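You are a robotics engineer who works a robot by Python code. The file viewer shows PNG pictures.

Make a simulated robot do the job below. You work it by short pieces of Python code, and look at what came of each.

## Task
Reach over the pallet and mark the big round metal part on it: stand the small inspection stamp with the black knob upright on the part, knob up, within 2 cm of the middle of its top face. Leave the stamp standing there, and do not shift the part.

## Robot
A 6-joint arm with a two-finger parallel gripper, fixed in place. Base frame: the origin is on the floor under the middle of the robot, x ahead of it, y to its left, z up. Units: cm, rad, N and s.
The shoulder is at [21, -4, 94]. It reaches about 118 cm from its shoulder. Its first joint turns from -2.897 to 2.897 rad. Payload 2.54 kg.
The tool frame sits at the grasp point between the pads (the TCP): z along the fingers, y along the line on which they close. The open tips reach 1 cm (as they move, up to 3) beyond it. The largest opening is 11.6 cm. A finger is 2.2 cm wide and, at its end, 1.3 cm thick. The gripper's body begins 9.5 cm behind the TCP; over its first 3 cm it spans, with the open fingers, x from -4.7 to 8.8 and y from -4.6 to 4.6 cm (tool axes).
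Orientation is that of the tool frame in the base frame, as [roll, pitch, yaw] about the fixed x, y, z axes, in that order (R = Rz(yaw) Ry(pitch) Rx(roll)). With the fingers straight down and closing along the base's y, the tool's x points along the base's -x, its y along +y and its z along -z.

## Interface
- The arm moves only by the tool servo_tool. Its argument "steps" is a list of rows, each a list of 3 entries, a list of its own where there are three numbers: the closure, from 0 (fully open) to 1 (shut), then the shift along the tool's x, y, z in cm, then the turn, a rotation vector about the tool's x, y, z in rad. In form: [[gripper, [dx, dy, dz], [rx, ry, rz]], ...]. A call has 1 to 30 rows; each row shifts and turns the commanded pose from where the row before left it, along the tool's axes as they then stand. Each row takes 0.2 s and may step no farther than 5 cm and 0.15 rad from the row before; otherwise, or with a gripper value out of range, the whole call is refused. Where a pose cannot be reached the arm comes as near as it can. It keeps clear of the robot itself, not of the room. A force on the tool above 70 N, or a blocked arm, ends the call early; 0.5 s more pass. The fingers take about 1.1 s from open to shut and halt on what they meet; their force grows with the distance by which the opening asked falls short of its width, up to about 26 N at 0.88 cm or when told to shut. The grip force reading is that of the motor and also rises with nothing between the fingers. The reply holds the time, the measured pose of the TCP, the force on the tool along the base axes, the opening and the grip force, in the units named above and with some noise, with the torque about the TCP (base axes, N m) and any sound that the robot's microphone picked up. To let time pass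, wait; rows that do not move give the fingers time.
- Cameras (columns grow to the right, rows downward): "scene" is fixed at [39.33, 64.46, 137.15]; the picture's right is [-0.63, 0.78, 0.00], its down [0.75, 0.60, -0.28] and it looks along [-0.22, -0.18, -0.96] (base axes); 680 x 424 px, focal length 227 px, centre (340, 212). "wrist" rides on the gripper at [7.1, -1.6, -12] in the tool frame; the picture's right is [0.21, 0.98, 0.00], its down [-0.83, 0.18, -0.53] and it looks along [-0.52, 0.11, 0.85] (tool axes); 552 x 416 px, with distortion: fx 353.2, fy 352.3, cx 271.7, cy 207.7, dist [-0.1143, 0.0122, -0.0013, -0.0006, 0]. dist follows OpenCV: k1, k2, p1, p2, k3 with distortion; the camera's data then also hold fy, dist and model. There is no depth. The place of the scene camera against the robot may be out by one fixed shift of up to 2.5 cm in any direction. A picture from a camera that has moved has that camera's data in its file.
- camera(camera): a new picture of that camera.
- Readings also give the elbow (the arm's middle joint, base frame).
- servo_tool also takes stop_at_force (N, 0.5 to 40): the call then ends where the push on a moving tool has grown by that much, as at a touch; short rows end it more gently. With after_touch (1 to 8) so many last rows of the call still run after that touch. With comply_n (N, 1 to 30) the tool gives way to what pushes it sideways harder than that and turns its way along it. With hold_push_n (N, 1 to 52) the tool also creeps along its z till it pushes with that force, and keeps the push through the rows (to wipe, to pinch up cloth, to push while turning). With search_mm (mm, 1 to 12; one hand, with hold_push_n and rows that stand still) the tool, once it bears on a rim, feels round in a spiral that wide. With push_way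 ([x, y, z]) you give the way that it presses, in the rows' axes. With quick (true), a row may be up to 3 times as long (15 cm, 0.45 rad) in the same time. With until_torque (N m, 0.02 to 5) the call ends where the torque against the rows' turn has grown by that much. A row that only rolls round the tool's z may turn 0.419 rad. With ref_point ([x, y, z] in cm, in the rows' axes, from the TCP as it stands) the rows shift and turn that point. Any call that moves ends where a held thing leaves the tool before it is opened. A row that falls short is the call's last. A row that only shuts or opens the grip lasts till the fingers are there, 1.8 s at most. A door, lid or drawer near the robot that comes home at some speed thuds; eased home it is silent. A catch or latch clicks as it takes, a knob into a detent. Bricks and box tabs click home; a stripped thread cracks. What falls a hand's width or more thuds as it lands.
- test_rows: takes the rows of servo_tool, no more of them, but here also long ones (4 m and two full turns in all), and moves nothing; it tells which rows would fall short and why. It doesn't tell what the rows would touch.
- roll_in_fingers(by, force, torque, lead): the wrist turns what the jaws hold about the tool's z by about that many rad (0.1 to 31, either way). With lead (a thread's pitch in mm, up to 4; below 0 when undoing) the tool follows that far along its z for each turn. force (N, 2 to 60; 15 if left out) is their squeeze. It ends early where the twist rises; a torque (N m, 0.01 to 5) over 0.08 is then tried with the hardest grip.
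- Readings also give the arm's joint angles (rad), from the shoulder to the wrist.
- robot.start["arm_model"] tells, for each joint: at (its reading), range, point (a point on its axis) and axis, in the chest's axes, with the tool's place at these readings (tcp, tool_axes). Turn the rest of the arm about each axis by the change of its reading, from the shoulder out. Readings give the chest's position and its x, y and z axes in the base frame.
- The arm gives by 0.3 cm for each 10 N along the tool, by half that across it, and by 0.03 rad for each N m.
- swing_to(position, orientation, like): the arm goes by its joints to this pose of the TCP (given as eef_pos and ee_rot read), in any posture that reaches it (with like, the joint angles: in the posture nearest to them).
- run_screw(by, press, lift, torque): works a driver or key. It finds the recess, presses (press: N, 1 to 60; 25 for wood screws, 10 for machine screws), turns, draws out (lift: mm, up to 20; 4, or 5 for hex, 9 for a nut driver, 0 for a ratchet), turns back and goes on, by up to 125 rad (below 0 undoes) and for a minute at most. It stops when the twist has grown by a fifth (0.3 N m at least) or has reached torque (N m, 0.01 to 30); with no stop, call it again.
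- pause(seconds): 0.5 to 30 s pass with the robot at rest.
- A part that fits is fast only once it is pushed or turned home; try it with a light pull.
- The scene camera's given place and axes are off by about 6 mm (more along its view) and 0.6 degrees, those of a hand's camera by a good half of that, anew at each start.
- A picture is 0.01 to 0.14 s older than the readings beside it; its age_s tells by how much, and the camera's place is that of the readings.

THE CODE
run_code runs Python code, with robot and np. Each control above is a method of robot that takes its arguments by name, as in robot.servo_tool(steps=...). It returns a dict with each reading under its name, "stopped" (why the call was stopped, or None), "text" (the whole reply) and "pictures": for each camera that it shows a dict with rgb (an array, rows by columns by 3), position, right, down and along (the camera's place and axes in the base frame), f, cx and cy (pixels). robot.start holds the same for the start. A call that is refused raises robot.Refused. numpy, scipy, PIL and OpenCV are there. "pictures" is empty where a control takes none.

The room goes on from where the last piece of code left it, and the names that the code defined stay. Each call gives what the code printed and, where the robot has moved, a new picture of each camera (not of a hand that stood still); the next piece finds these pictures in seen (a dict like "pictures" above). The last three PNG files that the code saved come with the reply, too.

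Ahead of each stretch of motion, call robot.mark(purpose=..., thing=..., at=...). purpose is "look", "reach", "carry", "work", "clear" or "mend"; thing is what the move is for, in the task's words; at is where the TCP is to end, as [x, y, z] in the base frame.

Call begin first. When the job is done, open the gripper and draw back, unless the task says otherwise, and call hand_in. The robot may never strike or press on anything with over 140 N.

Request:
begin()

```text
The code runs in /workdir/runs/start0.
time_s: 0.0
eef_pos: [-0.84, 45.96, 96.9]
ee_rot: [-3.141, -0.001, 3.141]
wrist_force: [0.7, 0.7, 0.8]
ft_torque: [-0.01, 0.0, 0.02]
finger_gap: 11.6
finger_force: 0.0
joint angles: [-1.983, 0.19, 0.0, 1.995, 0.0, 1.571, 1.983]
elbow: [17.84, 3.98, 137.89]
chest position: [21.06, -0.03, 94.01]
chest axes: [[1.0, 0.0, -0.0003], [0.0, 1.0, -0.001], [0.0003, 0.001, 1.0]]
at 0 s; pictures: scene, wrist
```

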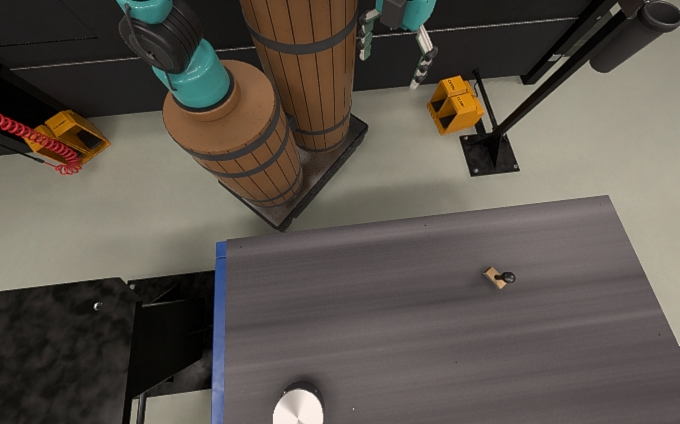

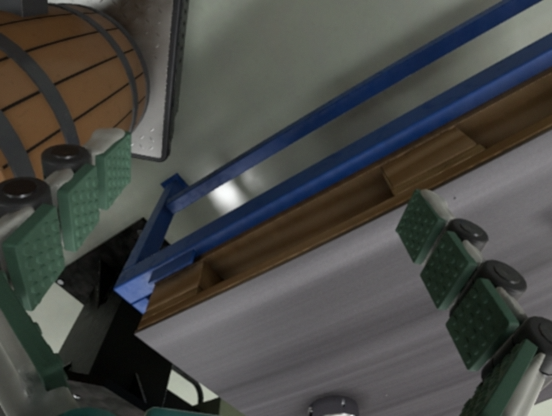

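```python
from PIL import Image
import cv2
s=robot.start
print(s.keys())
for k,v in s.items():
    if k not in('pictures',): print(k,v)
for c,p in s['pictures'].items():
    print(c,{k:v for k,v in p.items() if k!='rgb'})
im=Image.fromarray(s['pictures']['scene']['rgb'])
im.resize((1700,1060),Image.LANCZOS).save('a.png')
im.crop((470,250,530,300)).resize((960,800),Image.BICUBIC).save('b.png')
im.crop((260,364,340,424)).resize((960,720),Image.BICUBIC).save('c.png')
```

```text
dict_keys(['stopped', 'text', 'time_s', 'eef_pos', 'ee_rot', 'wrist_force', 'ft_torque', 'finger_gap', 'finger_force', 'joint angles', 'elbow', 'chest position', 'chest axes', 'pictures', 'arm_model'])
stopped None
text time_s: 0.0
eef_pos: [-0.84, 45.96, 96.9]
ee_rot: [-3.141, -0.001, 3.141]
wrist_force: [0.7, 0.7, 0.8]
ft_torque: [-0.01, 0.0, 0.02]
finger_gap: 11.6
finger_force: 0.0
joint angles: [-1.983, 0.19, 0.0, 1.995, 0.0, 1.571, 1.983]
elbow: [17.84, 3.98, 137.89]
chest position: [21.06, -0.03, 94.01]
chest axes: [[1.0, 0.0, -0.0003], [0.0, 1.0, -0.001], [0.0003, 0.001, 1.0]]
time_s 0.0
eef_pos [-0.84, 45.96, 96.9]
ee_rot [-3.141, -0.001, 3.141]
wrist_force [0.7, 0.7, 0.8]
ft_torque [-0.01, 0.0, 0.02]
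finger_gap 11.6
finger_force 0.0
joint angles [-1.983, 0.19, 0.0, 1.995, 0.0, 1.571, 1.983]
elbow [17.84, 3.98, 137.89]
chest position [21.06, -0.03, 94.01]
chest axes [[1.0, 0.0, -0.0003], [0.0, 1.0, -0.001], [0.0003, 0.001, 1.0]]
arm_model {'at': [-1.98234, 0.19076, 0.0, 1.99509, -0.00052, 1.57027, 1.98269], 'range': [[-2.86234, 2.86234], [-0.90757, 1.46608], [0.0, 0.0], [0.48869, 2.9147], [-2.86234, 2.86234], [-2.00713, 2.00713], [-3.00197, 3.00197]], 'point': [[-0.02, -4.08, -15.93], [-0.03, -4.09, 0.07], [-1.04, -1.78, 13.19], [-3.42, 3.6, 43.79], [-17.81, 36.59, 27.57], [-21.81, 45.76, 27.57], [-21.8, 45.77, 21.07]], 'axis': [[0.0003, 0.001, -1.0], [0.0, 0.0, 0.0], [0.0, 0.0, 0.0], [0.0, 0.0, 0.0], [-0.4001, 0.9165, 0.0008], [-0.9165, -0.4001, -0.0011], [0.0005, 0.0017, -1.0]], 'slides': [False, False, False, False, False, False, False], 'tcp': [-21.79, 45.8, 3.07], 'tool_axes': [[-1.0, 0.0003, -0.0005], [0.0003, 1.0, 0.0017], [0.0005, 0.0017, -1.0]]}
scene {'position': array([ 39.33,  64.46, 137.15]), 'right': array([-0.6261,  0.7797,  0.    ]), 'down': array([ 0.7486,  0.6011, -0.2798]), 'along': array([-0.2182, -0.1752, -0.9601]), 'f': 227.3, 'cx': 340.0, 'cy': 212.0, 'age_s': 0.092}
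wrist {'position': array([ -7.7 ,  44.5 , 108.85]), 'right': array([-0.2168,  0.9762,  0.0014]), 'down': array([0.8259, 0.1827, 0.5335]), 'along': array([ 0.5206,  0.1168, -0.8458]), 'f': 353.2, 'cx': 271.7, 'cy': 207.7, 'fy': 352.3, 'dist': array([-0.1143,  0.0122, -0.0013, -0.0006,  0.    ]), 'model': 'radial', 'age_s': 0.049}
at 0 s; pictures: a.png, b.png, c.png
```

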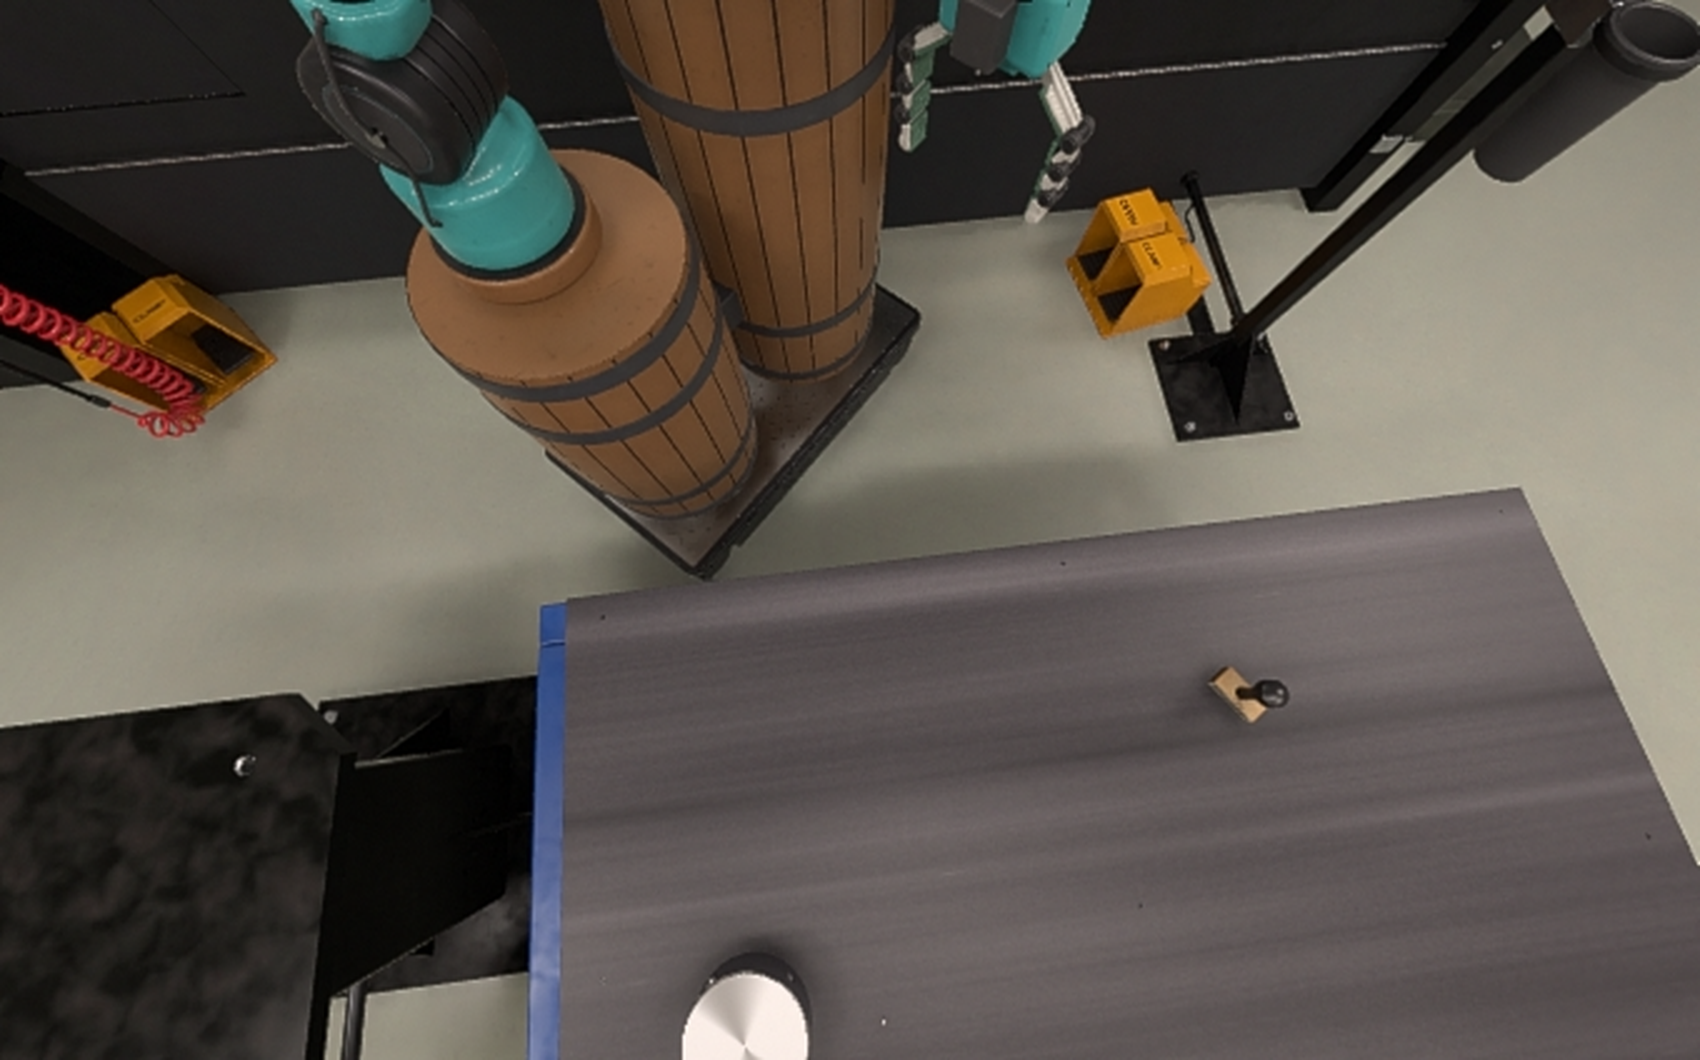

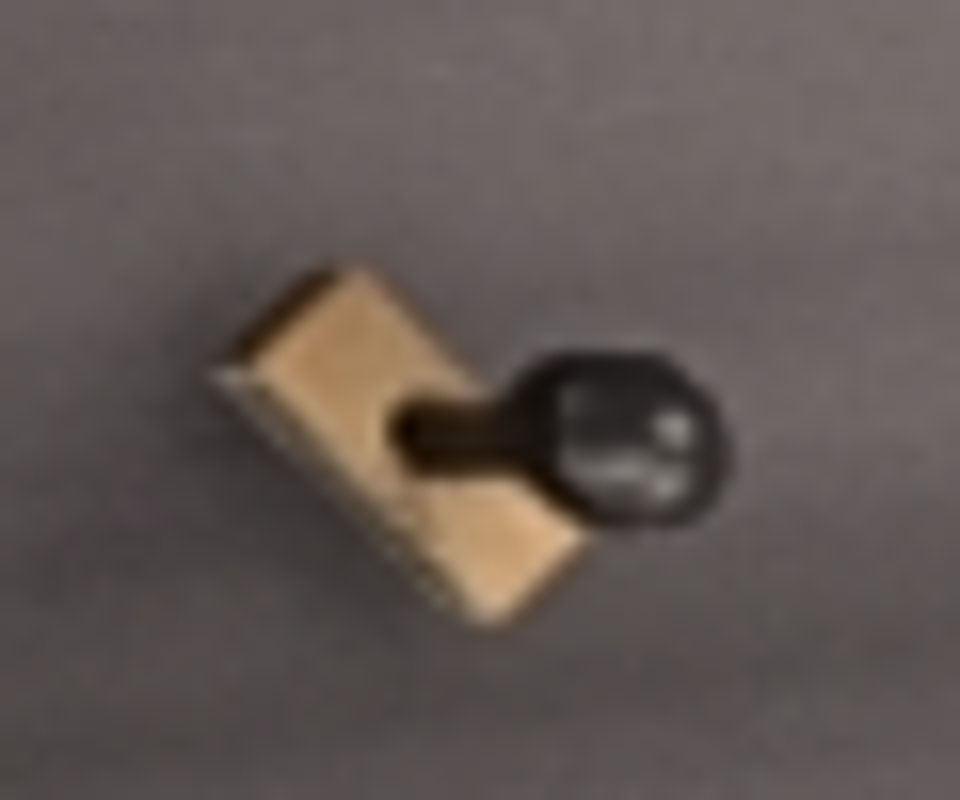

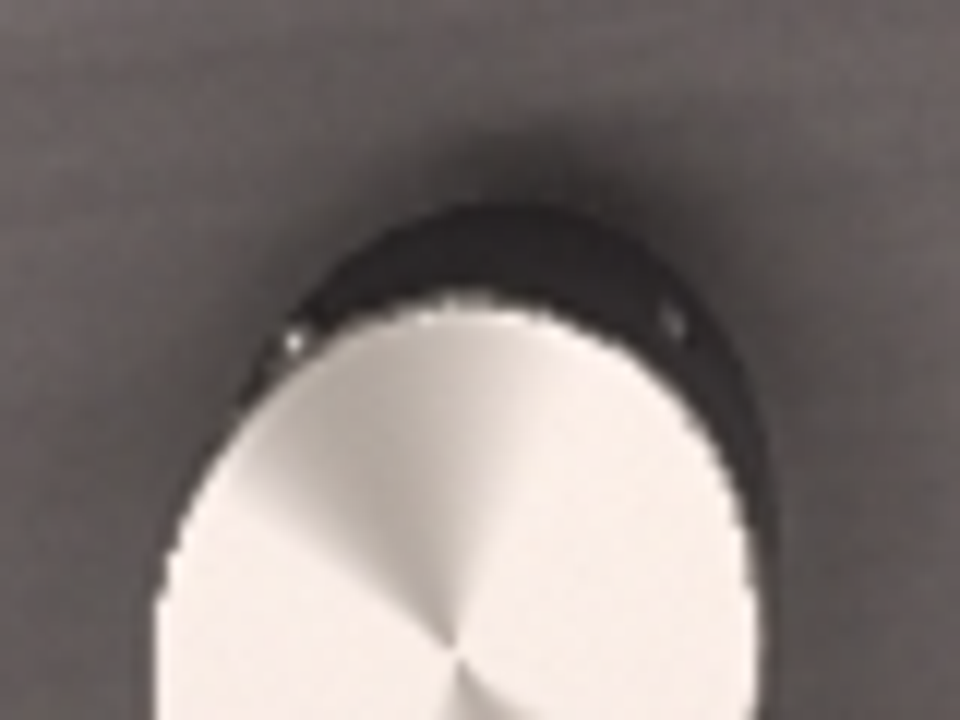

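```python
from scipy.spatial.transform import Rotation as Rot
def ray(p,u,v):
    if 'dist' in p:
        K=np.array([[p['f'],0,p['cx']],[0,p['fy'],p['cy']],[0,0,1]])
        x,y=cv2.undistortPoints(np.array([[[u,v]]],float),K,np.array(p['dist'],float))[0,0]
    else:
        x,y=(u-p['cx'])/p['f'],(v-p['cy'])/p['f']
    d=x*p['right']+y*p['down']+p['along']
    return np.array(p['position'],float),d/np.linalg.norm(d)
def onz(p,u,v,z):
    o,d=ray(p,u,v); return o+d*(z-o[2])/d[2]
def tri(rs):
    A=np.zeros((3,3));b=np.zeros(3)
    for o,d in rs:
        M=np.eye(3)-np.outer(d,d);A+=M;b+=M@o
    X=np.linalg.solve(A,b)
    return X,[np.linalg.norm(np.cross(X-o,d)) for o,d in rs]
def proj(p,X):
    X=np.atleast_2d(np.array(X,float))-p['position']
    c=np.stack([X@p['right'],X@p['down'],X@p['along']],1)
    if 'dist' in p:
        K=np.array([[p['f'],0,p['cx']],[0,p['fy'],p['cy']],[0,0,1]])
        return cv2.projectPoints(c,np.zeros(3),np.zeros(3),K,np.array(p['dist'],float))[0][:,0]
    return np.stack([p['cx']+p['f']*c[:,0]/c[:,2],p['cy']+p['f']*c[:,1]/c[:,2]],1)
S0=s['pictures']['scene'];W0=s['pictures']['wrist']
print(tri([ray(S0,226.8,239.6),ray(W0,136,331)]))
w=Image.fromarray(W0['rgb'])
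w.resize((1656,1248),Image.BICUBIC).save('a.png')
w.crop((290,376,380,416)).resize((1080,480),Image.BICUBIC).save('b.png')
for z in (65,70,75,80,85):
    print(z,onz(S0,226.8,239.6,z),onz(S0,608.5,195.2,z),onz(S0,495,277.5,z),onz(S0,298,418.5,z))
```

```text
(array([52.36156004, 30.24627739, 65.98688289]), [np.float64(0.8154067409686624), np.float64(0.8154067409686702)])
65 [52.72171191 28.85821202 65.        ] [-38.48005412 118.32936765  65.        ] [  9.55926853 101.18275068  65.        ] [73.6485016  77.93715692 65.        ]
70 [51.79366534 31.32541839 70.        ] [-33.08781197 114.59621673  70.        ] [11.62238229 98.63786152 70.        ] [71.27022706 77.00318901 70.        ]
75 [50.86561878 33.79262477 75.        ] [-27.69556983 110.86306582  75.        ] [13.68549604 96.09297235 75.        ] [68.89195252 76.0692211  75.        ]
80 [49.93757222 36.25983114 80.        ] [-22.30332769 107.12991491  80.        ] [15.7486098  93.54808318 80.        ] [66.51367799 75.13525319 80.        ]
85 [49.00952565 38.72703752 85.        ] [-16.91108555 103.396764    85.        ] [17.81172355 91.00319401 85.        ] [64.13540345 74.20128528 85.        ]
at 0 s; pictures: a.png, b.png
```

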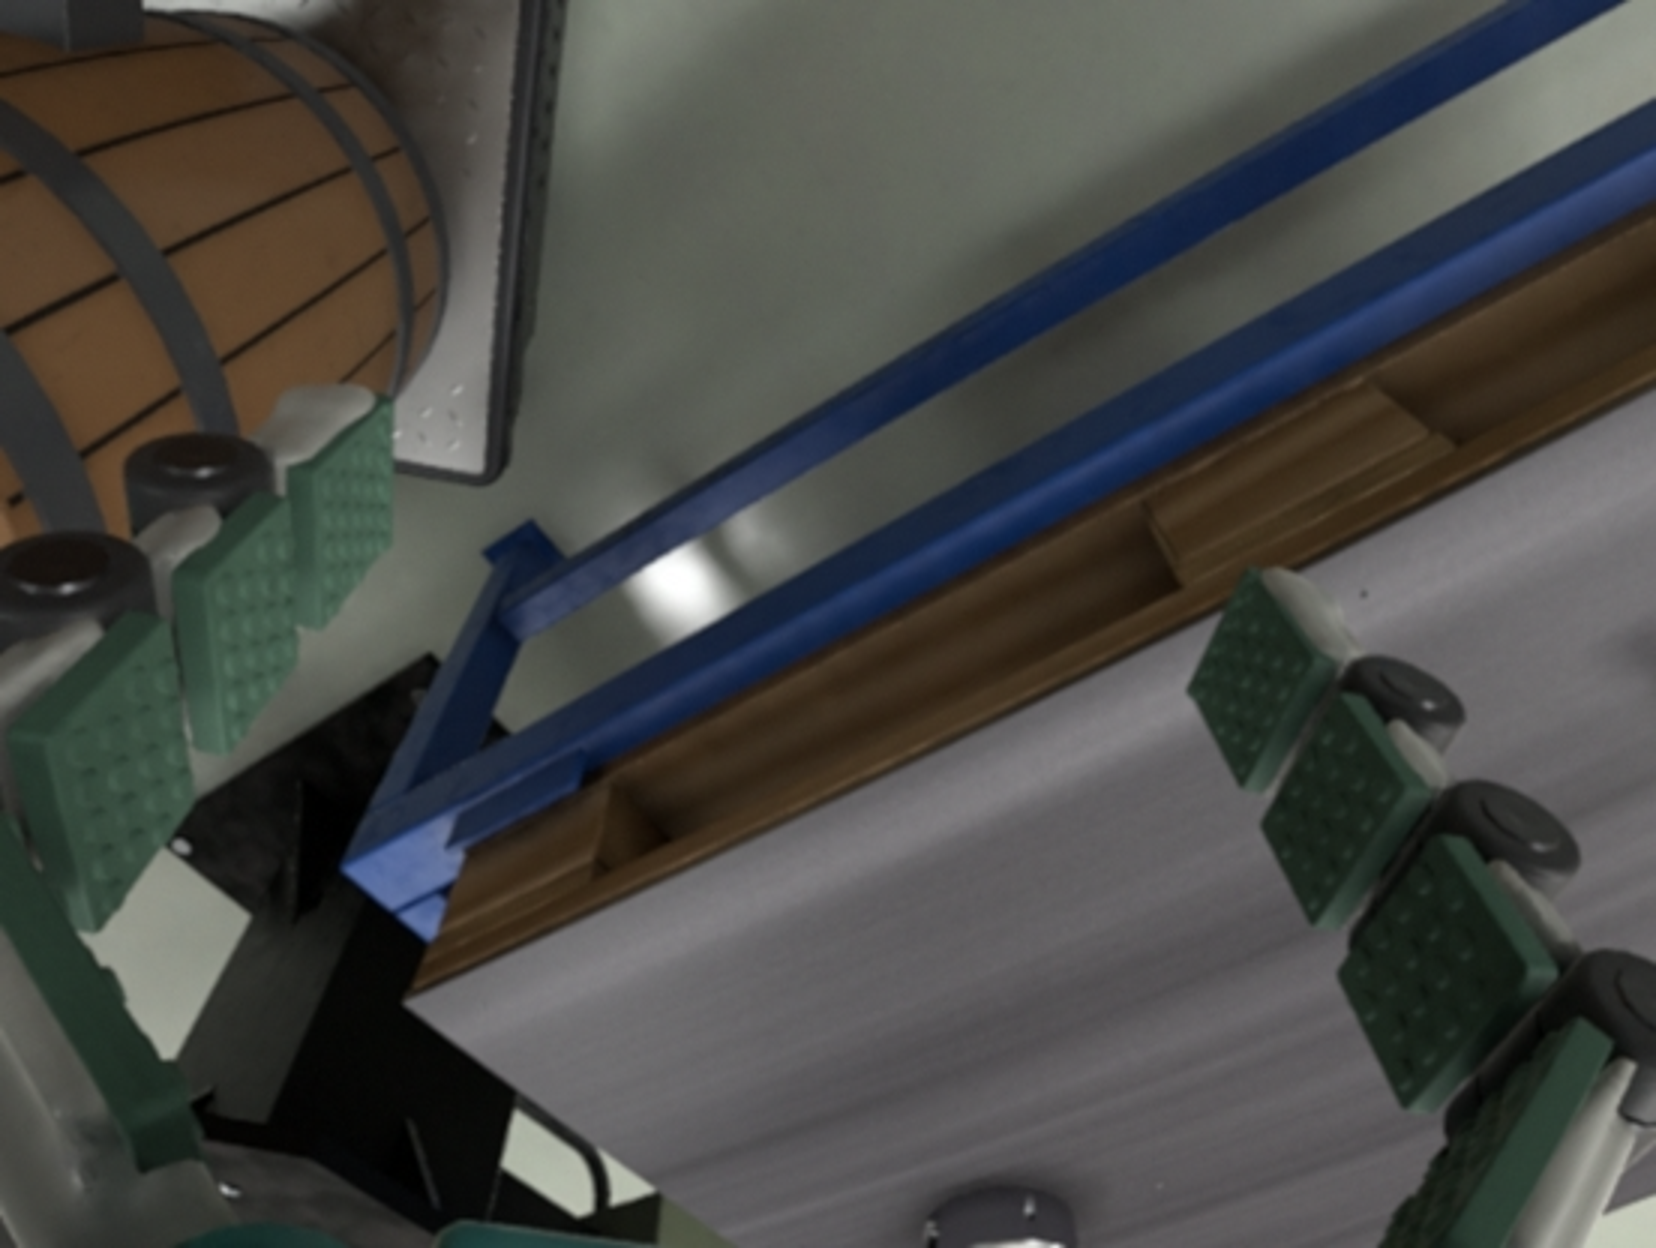

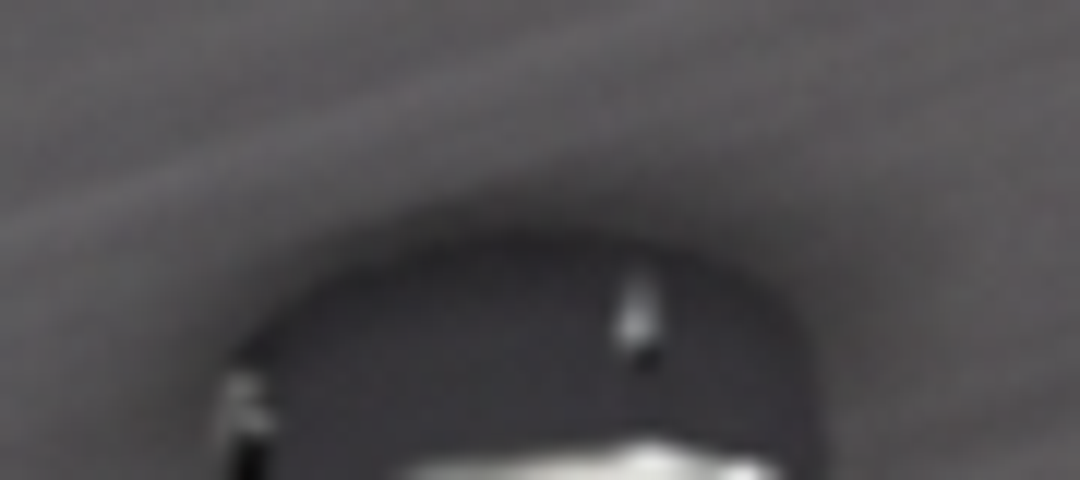

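```python
print(tri([ray(S0,425.2,225.2),ray(W0,454.0,197.6)]))
print(tri([ray(S0,353.6,408.8),ray(W0,386.3,395.0)]))
cs=[(250,375),(355,262),(592,532),(490,628)]
P=np.array([onz(S0,470+u/16,250+v/16,68) for u,v in cs]);print(P,P.mean(0),np.linalg.norm(P-np.roll(P,1,0),axis=1))
c=P.mean(0)
print(tri([ray(S0,470+628/16,250+440/16),(c,np.array([0,0,1.]))]))
def Rtool(az,tilt,top=True):
    a=np.radians(az);t=np.radians(tilt)
    h=np.array([np.cos(a),np.sin(a),0]);up=np.array([0,0,1.])
    z=h*np.sin(t)-up*np.cos(t); x=h*np.cos(t)+up*np.sin(t)
    if not top:x=-x
    return np.stack([x,np.cross(z,x),z],1)
am=s['arm_model'];ch=np.array(s['chest position'])
ax=np.array(am['axis']);ax[1]=ax[5];ax[3]=ax[5];pt=np.array(am['point']);q0=np.array(am['at'])
def fk(q):
    p=np.array(am['tcp']);R=np.array(am['tool_axes']).T
    for i in (6,5,4,3,1,0):
        Q=Rot.from_rotvec(ax[i]*(q[i]-q0[i])).as_matrix();p=pt[i]+Q@(p-pt[i]);R=Q@R
    return p+ch,R
from scipy.optimize import least_squares
def ik(p,R,q=None):
    q=q0.copy() if q is None else q
    def f(q):
        pp,RR=fk(q);return np.r_[pp-p,30*Rot.from_matrix(RR@R.T).as_rotvec(),q[2]]
    r=least_squares(f,q);return r.x,r.cost
np.set_printoptions(precision=3,suppress=True)
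def pose(r): return np.array(r['eef_pos'],float),Rot.from_euler('xyz',r['ee_rot']).as_matrix()
def row(g,p0,R0,p1,R1): return [float(g),(R0.T@(p1-p0)).tolist(),Rot.from_matrix(R0.T@R1).as_rotvec().tolist()]
p0,R0=pose(s)
for top in (True,False):
  for az in (96,110,120):
    for tilt in (40,45,55):
        R=Rtool(az,tilt,top);p=np.array([10.5,100,72.5])
        print(top,az,tilt,ik(p,R))
print(robot.test_rows(steps=[row(0,p0,R0,np.array([10.5,100,72.5]),Rtool(112,45))])['text'])
print(robot.test_rows(steps=[row(0,p0,R0,np.array([10.5,100,72.5]),Rtool(96,45,False))])['text'])
```

```text
(array([10.39967763, 75.02911217, 67.69780765]), [np.float64(0.28915665200233975), np.float64(0.28915665200233515)])
(array([62.41409064, 87.29643264, 66.63231225]), [np.float64(0.15966046061763892), np.float64(0.15966046061764647)])
[[ 11.49018399  96.96140785  68.        ]
 [  8.47134975  97.49468461  68.        ]
 [ 10.05824202 103.13815081  68.        ]
 [ 12.70886751 102.4741702   68.        ]] [ 10.68216082 100.01710337  68.        ] [5.64586028 3.06557405 5.86233212 2.73252369]
(array([10.63542015, 99.97924158, 73.32839294]), [np.float64(0.06015151641283075), np.float64(0.060151516412805965)])
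True 96 40 (array([-1.671,  1.282, -0.   ,  0.889,  0.004,  0.889,  3.136]), np.float64(1.1525221891138374e-27))
True 96 45 (array([-1.671,  1.247, -0.   ,  0.989,  0.005,  0.737,  3.135]), np.float64(2.7632818157606915e-27))
True 96 55 (array([-1.671,  1.212, -0.   ,  1.13 ,  0.009,  0.455,  3.131]), np.float64(1.8841743467209436e-27))
True 110 40 (array([-1.628,  1.304, -0.   ,  0.847,  0.23 ,  0.943,  2.779]), np.float64(2.763457437684565e-27))
True 110 45 (array([-1.623,  1.267, -0.   ,  0.949,  0.292,  0.8  ,  2.722]), np.float64(8.446567701920958e-28))
True 110 55 (array([-1.614,  1.233, -0.   ,  1.09 ,  0.49 ,  0.552,  2.536]), np.float64(1.594463989928459e-27))
True 120 40 (array([-1.6  ,  1.349, -0.   ,  0.76 ,  0.361,  1.042,  2.562]), np.float64(2.6595772575834835e-27))
True 120 45 (array([-1.592,  1.309, -0.   ,  0.868,  0.446,  0.911,  2.486]), np.float64(1.347226378420679e-26))
True 120 55 (array([-1.577,  1.273, -0.   ,  1.011,  0.68 ,  0.701,  2.273]), np.float64(7.478569661459841e-27))
False 96 40 (array([-1.671,  1.282,  0.   ,  0.889,  0.004,  0.889, -0.006]), np.float64(4.740010519267679e-23))
False 96 45 (array([-1.671,  1.247, -0.   ,  0.989,  0.005,  0.737, -0.007]), np.float64(2.544202178665182e-25))
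False 96 55 (array([-1.671,  1.212, -0.   ,  1.13 ,  0.009,  0.455, -0.011]), np.float64(5.735033355398178e-28))
False 110 40 (array([-1.628,  1.304,  0.   ,  0.847,  0.23 ,  0.943, -0.363]), np.float64(3.071142771478523e-27))
False 110 45 (array([-1.623,  1.267, -0.   ,  0.949,  0.292,  0.8  , -0.419]), np.float64(8.804036515986e-28))
False 110 55 (array([-1.614,  1.233, -0.   ,  1.09 ,  0.49 ,  0.552, -0.606]), np.float64(8.226907720020073e-28))
False 120 40 (array([-1.6  ,  1.349,  0.   ,  0.761,  0.361,  1.041, -0.58 ]), np.float64(3.5226076868881707e-23))
False 120 45 (array([-1.592,  1.309, -0.   ,  0.868,  0.446,  0.911, -0.655]), np.float64(7.711899286558787e-23))
False 120 55 (array([-1.577,  1.273,  0.   ,  1.011,  0.68 ,  0.701, -0.869]), np.float64(1.4836729678147616e-27))
every row is in reach
every row is in reach
at 0 s; pictures: scene, wrist
```

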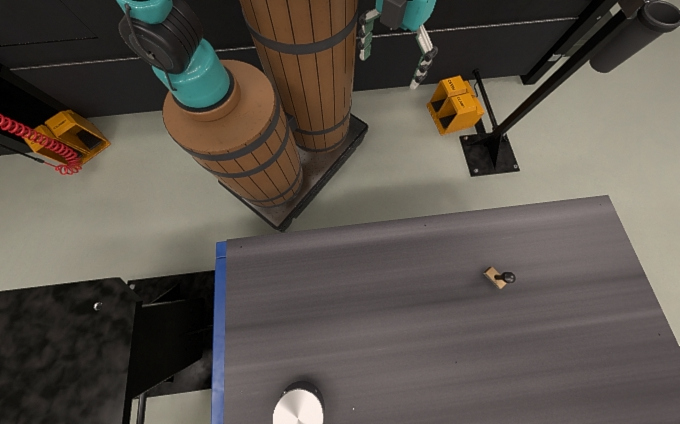

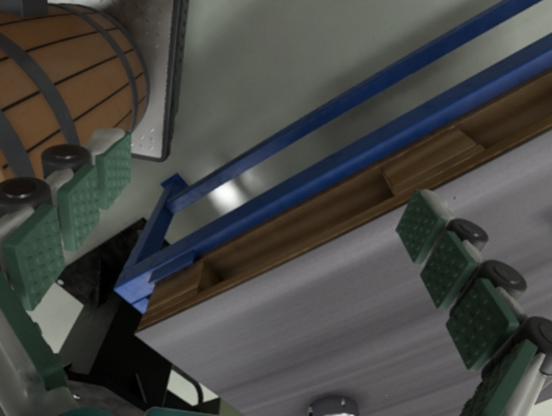

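```python
def ease(t): return t*t*(3-2*t)
def path(p0,R0,p1,R1,n,g0,g1,ctrl=None):
    rv=Rot.from_matrix(R0.T@R1).as_rotvec();rows=[];pp,RR=p0,R0
    for i in range(1,n+1):
        t=ease(i/n)
        if ctrl is None: p=p0+(p1-p0)*t
        else: p=(1-t)**3*p0+3*(1-t)**2*t*ctrl[0]+3*(1-t)*t*t*ctrl[1]+t**3*p1
        R=R0@Rot.from_rotvec(rv*t).as_matrix()
        rows.append(row(g0+(g1-g0)*t,pp,RR,p,R));pp,RR=p,R
    return rows
Rg=Rtool(110,45);knob=np.array([10.6,100,73.3])
pre=knob-11*Rg[:,2]
rows=path(p0,R0,pre,Rg,19,0,0.35)
print(max(np.linalg.norm(r[1]) for r in rows),max(np.linalg.norm(r[2]) for r in rows))
t=robot.test_rows(steps=rows)['text'];print(t)
if 'every row' in t:
    robot.mark(purpose='reach',thing='inspection stamp',at=knob.tolist())
    r=robot.servo_tool(steps=rows);print(r['text'])
```

```text
4.047210497344169 0.11231974429830735
every row is in reach
time_s: 5.2
eef_pos: [13.41, 92.7, 81.14]
ee_rot: [3.136, -0.782, 1.922]
wrist_force: [-0.9, -0.6, 0.3]
ft_torque: [-0.02, 0.0, 0.0]
finger_gap: 7.56
finger_force: 0.1
joint angles: [-1.593, 0.962, 0.0, 2.121, 0.305, 0.836, 2.697]
elbow: [20.17, 32.52, 119.33]
joints allow a turn about the tool's z of: [0.175, -5.585]
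chest position: [21.04, 0.18, 93.91]
chest axes: [[1.0, 0.0, -0.0004], [0.0, 1.0, -0.0023], [0.0004, 0.0023, 1.0]]
at 5 s; pictures: scene, wrist
```

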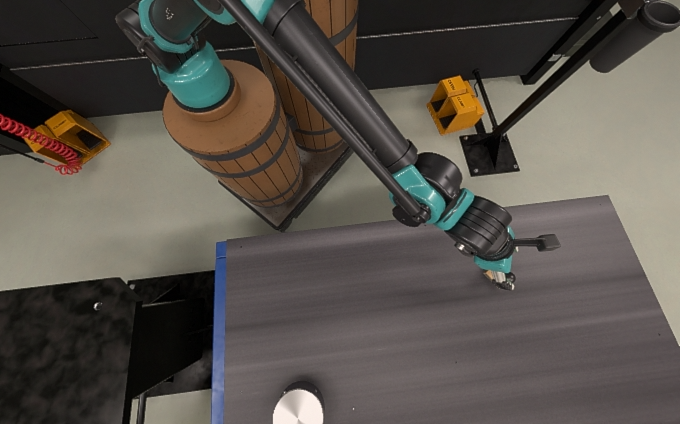

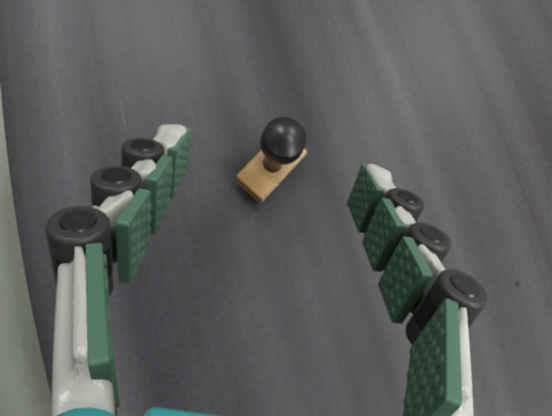

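```python
W1=seen['wrist'];S1=seen['scene'];r1=r
print({k:v for k,v in W1.items() if k!='rgb'})
Image.fromarray(W1['rgb']).crop((225,105,325,215)).resize((1000,1100),Image.BICUBIC).save('a.png')
Image.fromarray(S1['rgb']).crop((440,200,570,310)).resize((1040,880),Image.BICUBIC).save('b.png')
print(proj(W1,knob),proj(W1,[10.4,75,67]),proj(S1,r['eef_pos']),proj(S1,W1['position']))
print(tri([ray(S0,470+628/16,250+440/16),ray(W1,283.3,139.5)]))
```

```text
{'position': array([13.12, 88.87, 94.84]), 'right': array([0.866, 0.476, 0.154]), 'down': array([ 0.499, -0.842, -0.204]), 'along': array([ 0.033,  0.253, -0.967]), 'f': 353.2, 'cx': 271.7, 'cy': 207.7, 'fy': 352.3, 'dist': array([-0.114,  0.012, -0.001, -0.001,  0.   ]), 'model': 'radial', 'age_s': 0.031}
[[268.6   115.047]] [[ 87.76  428.817]] [[499.564 267.249]] [[531.519 249.233]]
(array([12.502, 97.27 , 77.578]), [np.float64(0.2754151672490198), np.float64(0.2754151672490091)])
at 5 s; pictures: a.png, b.png
```

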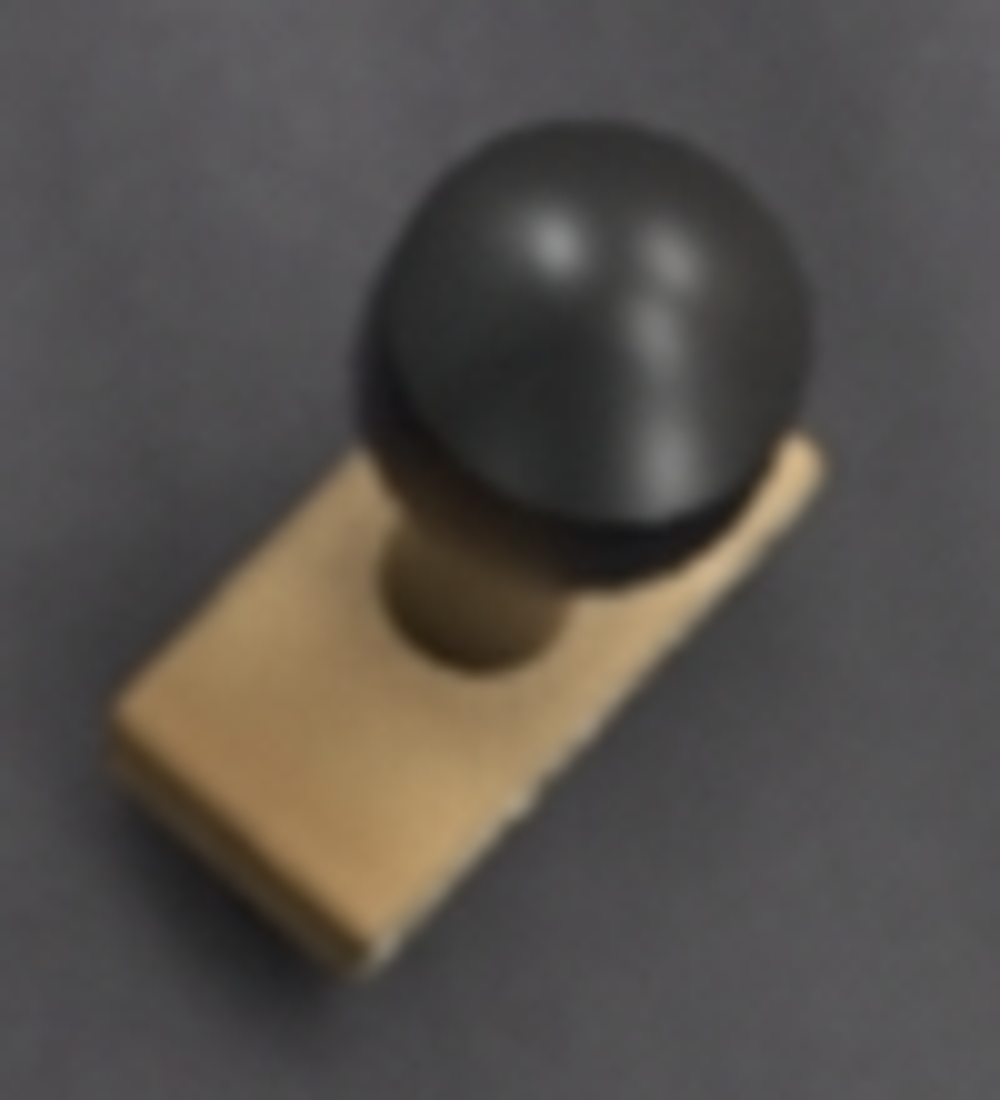

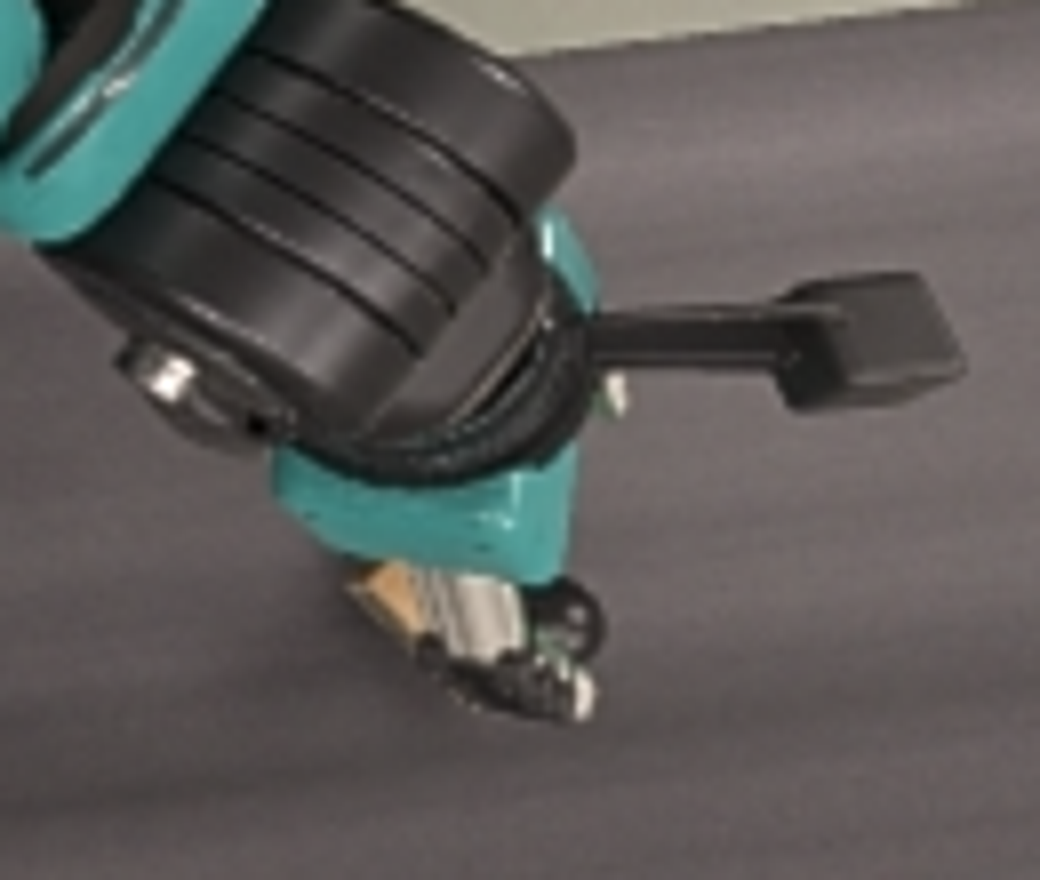

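```python
def adj(p,dp,dr):
    q=dict(p);Q=Rot.from_rotvec(dr).as_matrix()
    q['position']=p['position']+dp
    for k in('right','down','along'):q[k]=Q@p[k]
    return q
def wadj(p,r,dp,dr):
    R=pose(r)[1];return adj(p,R@dp,R@dr)
sc=lambda u,v:(470+u/16,250+v/16)
wc=lambda u,v:(225+u/10-.5,105+v/10-.5)
def unpack(x):
    return dict(sp=x[0:3],sr=x[3:6],wp=x[6:9],wr=x[9:12],zt=x[12],pts=x[13:21].reshape(4,2),c=x[21:23],a=x[23],L=x[24],Wd=x[25],hb=x[26],hk=x[27],D=x[28])
def corner(m,i,j,h):
    e=np.array([np.cos(m['a']),np.sin(m['a'])]);n=np.array([e[1],-e[0]])
    return np.r_[m['c']+i*m['L']/2*e+j*m['Wd']/2*n,m['zt']+h]
def res(x):
    m=unpack(x);S=adj(S0,m['sp'],m['sr']);A=wadj(W0,s,m['wp'],m['wr']);B=wadj(W1,r1,m['wp'],m['wr'])
    o=[m['sp']/1.5,m['sr']/0.008,m['wp']/0.25,m['wr']/0.005]
    P=[np.r_[p,m['zt']] for p in m['pts']]
    def ob(C,X,uv,sg):o.append((proj(C,X)[0]-uv)/sg)
    ob(S,P[0],(226.8,239.6),.7);ob(A,P[0],(135,333),1.5)
    ob(S,P[1],(425.2,225.2),.5);ob(A,P[1],(454,197.6),1)
    ob(S,P[2],(353.6,408.8),.5);ob(A,P[2],(386.3,395),1)
    ob(S,P[3],(456.2,362.2),.5);ob(B,P[3],(517,283.5),1)
    ob(S,corner(m,-1,1,m['hb']),sc(250,375),.5);ob(B,corner(m,-1,1,m['hb']),wc(372,937),1)
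    ob(S,corner(m,-1,-1,m['hb']),sc(355,262),.5);ob(B,corner(m,-1,-1,m['hb']),wc(112,714),1)
    ob(S,corner(m,1,1,m['hb']),sc(490,628),.5);ob(B,corner(m,1,1,m['hb']),wc(825,450),1)
    ob(S,corner(m,1,-1,m['hb']),sc(595,530),.7)
    ob(S,corner(m,-1,1,0.3),sc(208,376),.7)
    K=np.r_[m['c'],m['zt']+m['hk']]
    ob(S,K,sc(622,440),.5);ob(B,K,wc(585,355),1)
    o.append([(m['D']*S['f']/((K-S['position'])@S['along'])-11.1)/.4,(m['D']*B['f']/((K-B['position'])@B['along'])-45.5)/.7])
    ob(S,B['position'],(545,242.5),2.5)
    return np.concatenate(o)
x0=np.r_[np.zeros(12),66.5,52,30,10,75,62,87,35,101,11,99,1.35,5.7,2.9,1.5,7,2.9]
f=least_squares(res,x0);m=unpack(f.x);print(m,f.cost);print(f.fun)
print(unpack(np.sqrt(np.diag(np.linalg.inv(f.jac.T@f.jac)))))
K=np.r_[m['c'],m['zt']+m['hk']];print(K,pose(r1)[1].T@(K-pose(r1)[0]))
```

```text
{'sp': array([ 0.71 , -0.506, -1.877]), 'sr': array([ 0.004,  0.002, -0.003]), 'wp': array([-0.039, -0.137,  0.012]), 'wr': array([ 0.004, -0.004,  0.002]), 'zt': np.float64(66.79709770525932), 'pts': array([[ 52.407,  30.506],
       [ 11.152,  74.989],
       [ 62.347,  86.503],
       [ 37.429, 101.461]]), 'c': array([12.062, 98.893]), 'a': np.float64(1.3584536751391083), 'L': np.float64(5.6310000103113484), 'Wd': np.float64(2.7456127755927753), 'hb': np.float64(1.421291455808059), 'hk': np.float64(6.222628893676322), 'D': np.float64(3.018692678783135)} 7.718134583609857
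[ 0.473 -0.337 -1.252  0.501  0.257 -0.336 -0.154 -0.547  0.048  0.87
 -0.823  0.361  0.381 -0.247 -0.338  1.066  0.089 -0.076 -0.05   0.09
 -0.1    0.119  0.026 -0.599 -0.036  0.393 -0.405  0.065  0.019 -0.845
  0.224  0.62  -0.529  0.798  0.065 -0.402  0.898 -0.268 -0.011  0.633
  0.249 -0.701  0.346 -0.576 -0.665  0.563  0.061 -0.705  0.844 -0.373
 -1.1    1.089]
{'sp': array([0.547, 0.496, 0.42 ]), 'sr': array([0.006, 0.006, 0.005]), 'wp': array([0.211, 0.21 , 0.235]), 'wr': array([0.004, 0.003, 0.004]), 'zt': np.float64(0.4198061812159328), 'pts': array([[0.518, 0.395],
       [0.19 , 0.231],
       [0.42 , 0.3  ],
       [0.245, 0.32 ]]), 'c': array([0.203, 0.331]), 'a': np.float64(0.014291399039169808), 'L': np.float64(0.12747161399556164), 'Wd': np.float64(0.10055888197349251), 'hb': np.float64(0.30827515349591295), 'hk': np.float64(0.282686026136525), 'D': np.float64(0.07271864238081986)}
[12.062 98.893 73.02 ] [-1.268  0.808 10.19 ]
at 5 s; pictures: none, as the robot has not moved
```

```python
def ony(W,r,u,v,y):
    p,R=pose(r);o,d=ray(W,u,v);o=R.T@(o-p);d=R.T@d;return o+d*(y-o[1])/d[1]
for uv in [(365,165),(347,203),(382,193),(361,233)]:print(ony(W1,r1,*uv,3.78))
for uv in [(191,128),(190,166),(174,158),(175,197)]:print(ony(W1,r1,*uv,-3.78))
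for uv in [(1250,570),(1188,690),(1318,665),(1245,787)]:print(ony(W0,s,uv[0]/3,uv[1]/3,5.8))
for uv in [(390,398),(392,548),(303,468),(318,628)]:print(ony(W0,s,uv[0]/3,uv[1]/3,-5.8))
Image.fromarray(W1['rgb']).resize((1656,1248),Image.BICUBIC).save('a.png')
```

```text
[1.712 3.78  1.551]
[-0.5    3.78   1.939]
[ 1.825  3.78  -1.074]
[-0.25   3.78  -0.787]
[ 1.584 -3.78   2.007]
[-0.664 -3.78   2.914]
[ 1.546 -3.78  -0.978]
[-0.556 -3.78  -0.169]
[1.415 5.8   0.311]
[-0.681  5.8    0.371]
[ 1.442  5.8   -2.002]
[-0.533  5.8   -1.941]
[ 1.094 -5.8    0.958]
[-1.27  -5.8    1.145]
[ 1.344 -5.8   -1.803]
[-0.898 -5.8   -1.544]
at 5 s; pictures: a.png
```

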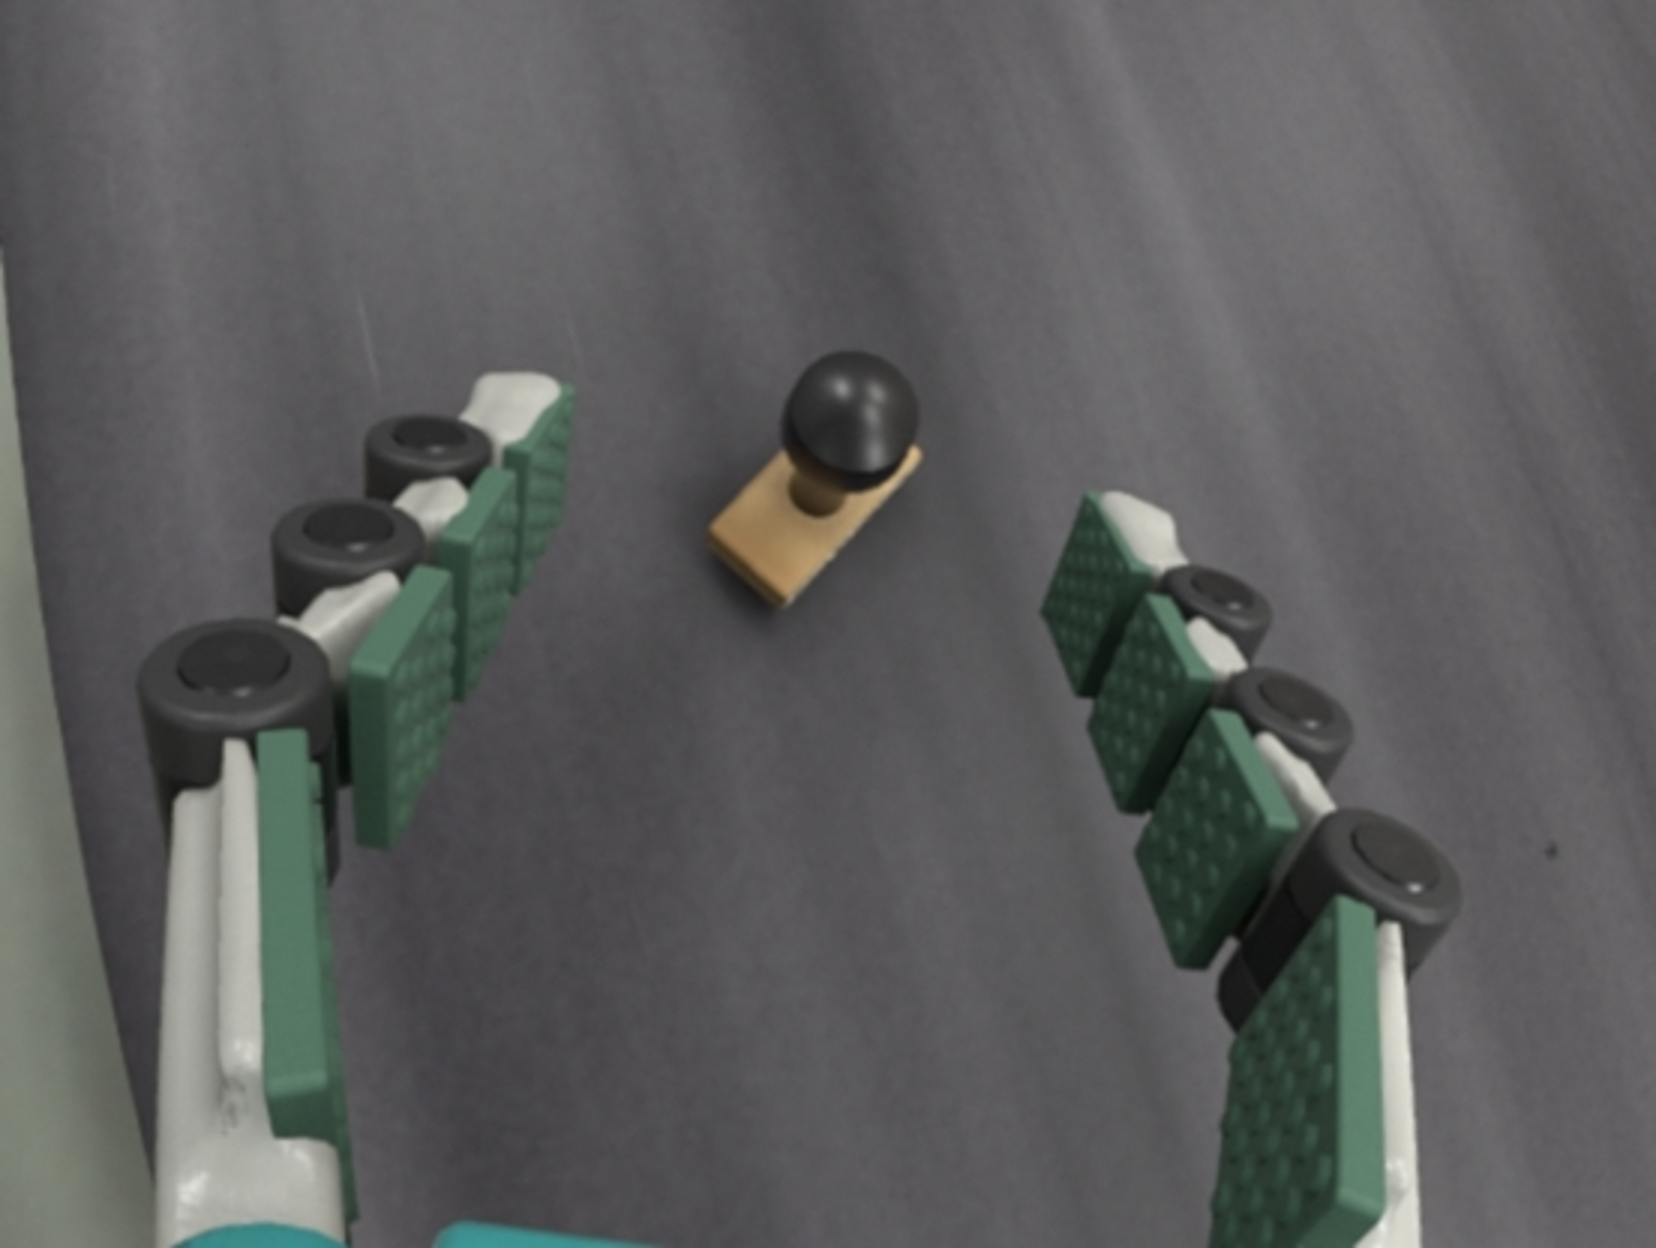

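```python
p,R=pose(r1)
robot.mark(purpose='reach',thing='inspection stamp',at=(K-1.3*Rg[:,2]).tolist())
r2=robot.servo_tool(steps=path(p,R,K-3.6*Rg[:,2],Rg,6,0.35,0.55));print(r2['text'])
```

```text
time_s: 6.9
eef_pos: [12.76, 96.68, 75.56]
ee_rot: [-3.141, -0.787, 1.918]
wrist_force: [0.1, -0.6, -0.2]
ft_torque: [0.01, -0.02, 0.01]
finger_gap: 5.41
finger_force: 0.1
joint angles: [-1.599, 1.121, 0.0, 2.105, 0.307, 0.833, 2.702]
elbow: [19.89, 36.27, 113.49]
joints allow a turn about the tool's z of: [0.175, -5.585]
chest position: [21.04, 0.19, 93.91]
chest axes: [[1.0, 0.0, -0.0004], [0.0, 1.0, -0.0025], [0.0004, 0.0025, 1.0]]
at 7 s; pictures: scene, wrist
```

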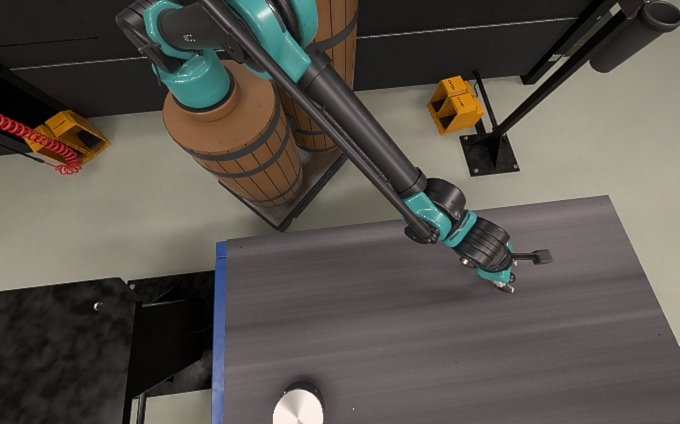

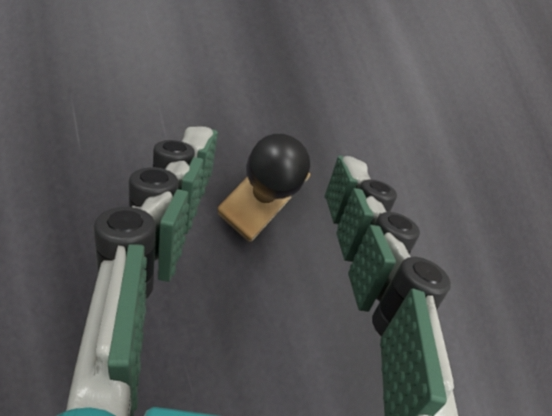

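```python
W2=seen['wrist']
from PIL import ImageDraw
B2=wadj(W2,r2,m['wp'],m['wr'])
im=Image.fromarray(W2['rgb']).crop((180,115,380,255)).resize((1600,1120),Image.BICUBIC);d=ImageDraw.Draw(im)
tc=lambda uv:((uv[0]+.5-180)*8,(uv[1]+.5-115)*8)
for i in(-1,1):
    for j in(-1,1):
        x,y=tc(proj(B2,corner(m,i,j,m['hb']))[0]);d.ellipse((x-4,y-4,x+4,y+4),outline='red')
x,y=tc(proj(B2,K)[0]);rr=m['D']/2*353/((K-B2['position'])@B2['along'])*8;d.ellipse((x-rr,y-rr,x+rr,y+rr),outline='red')
im.save('a.png');print(x,y,rr)
for uv in [(340,156),(324,191),(353,186),(335,223)]:print(ony(B2,r2,*uv,2.7))
for uv in [(217,131),(214,167),(203,158)]:print(ony(B2,r2,*uv,-2.7))
```

```text
791.8806321002544 398.9571373916176 248.23998716257503
[1.179 2.7   2.784]
[-1.123  2.7    3.446]
[ 1.268  2.7   -0.235]
[-0.825  2.7    0.18 ]
[ 2.572 -2.7   -0.805]
[ 0.701 -2.7    0.173]
[ 2.934 -2.7   -3.777]
at 7 s; pictures: a.png
```

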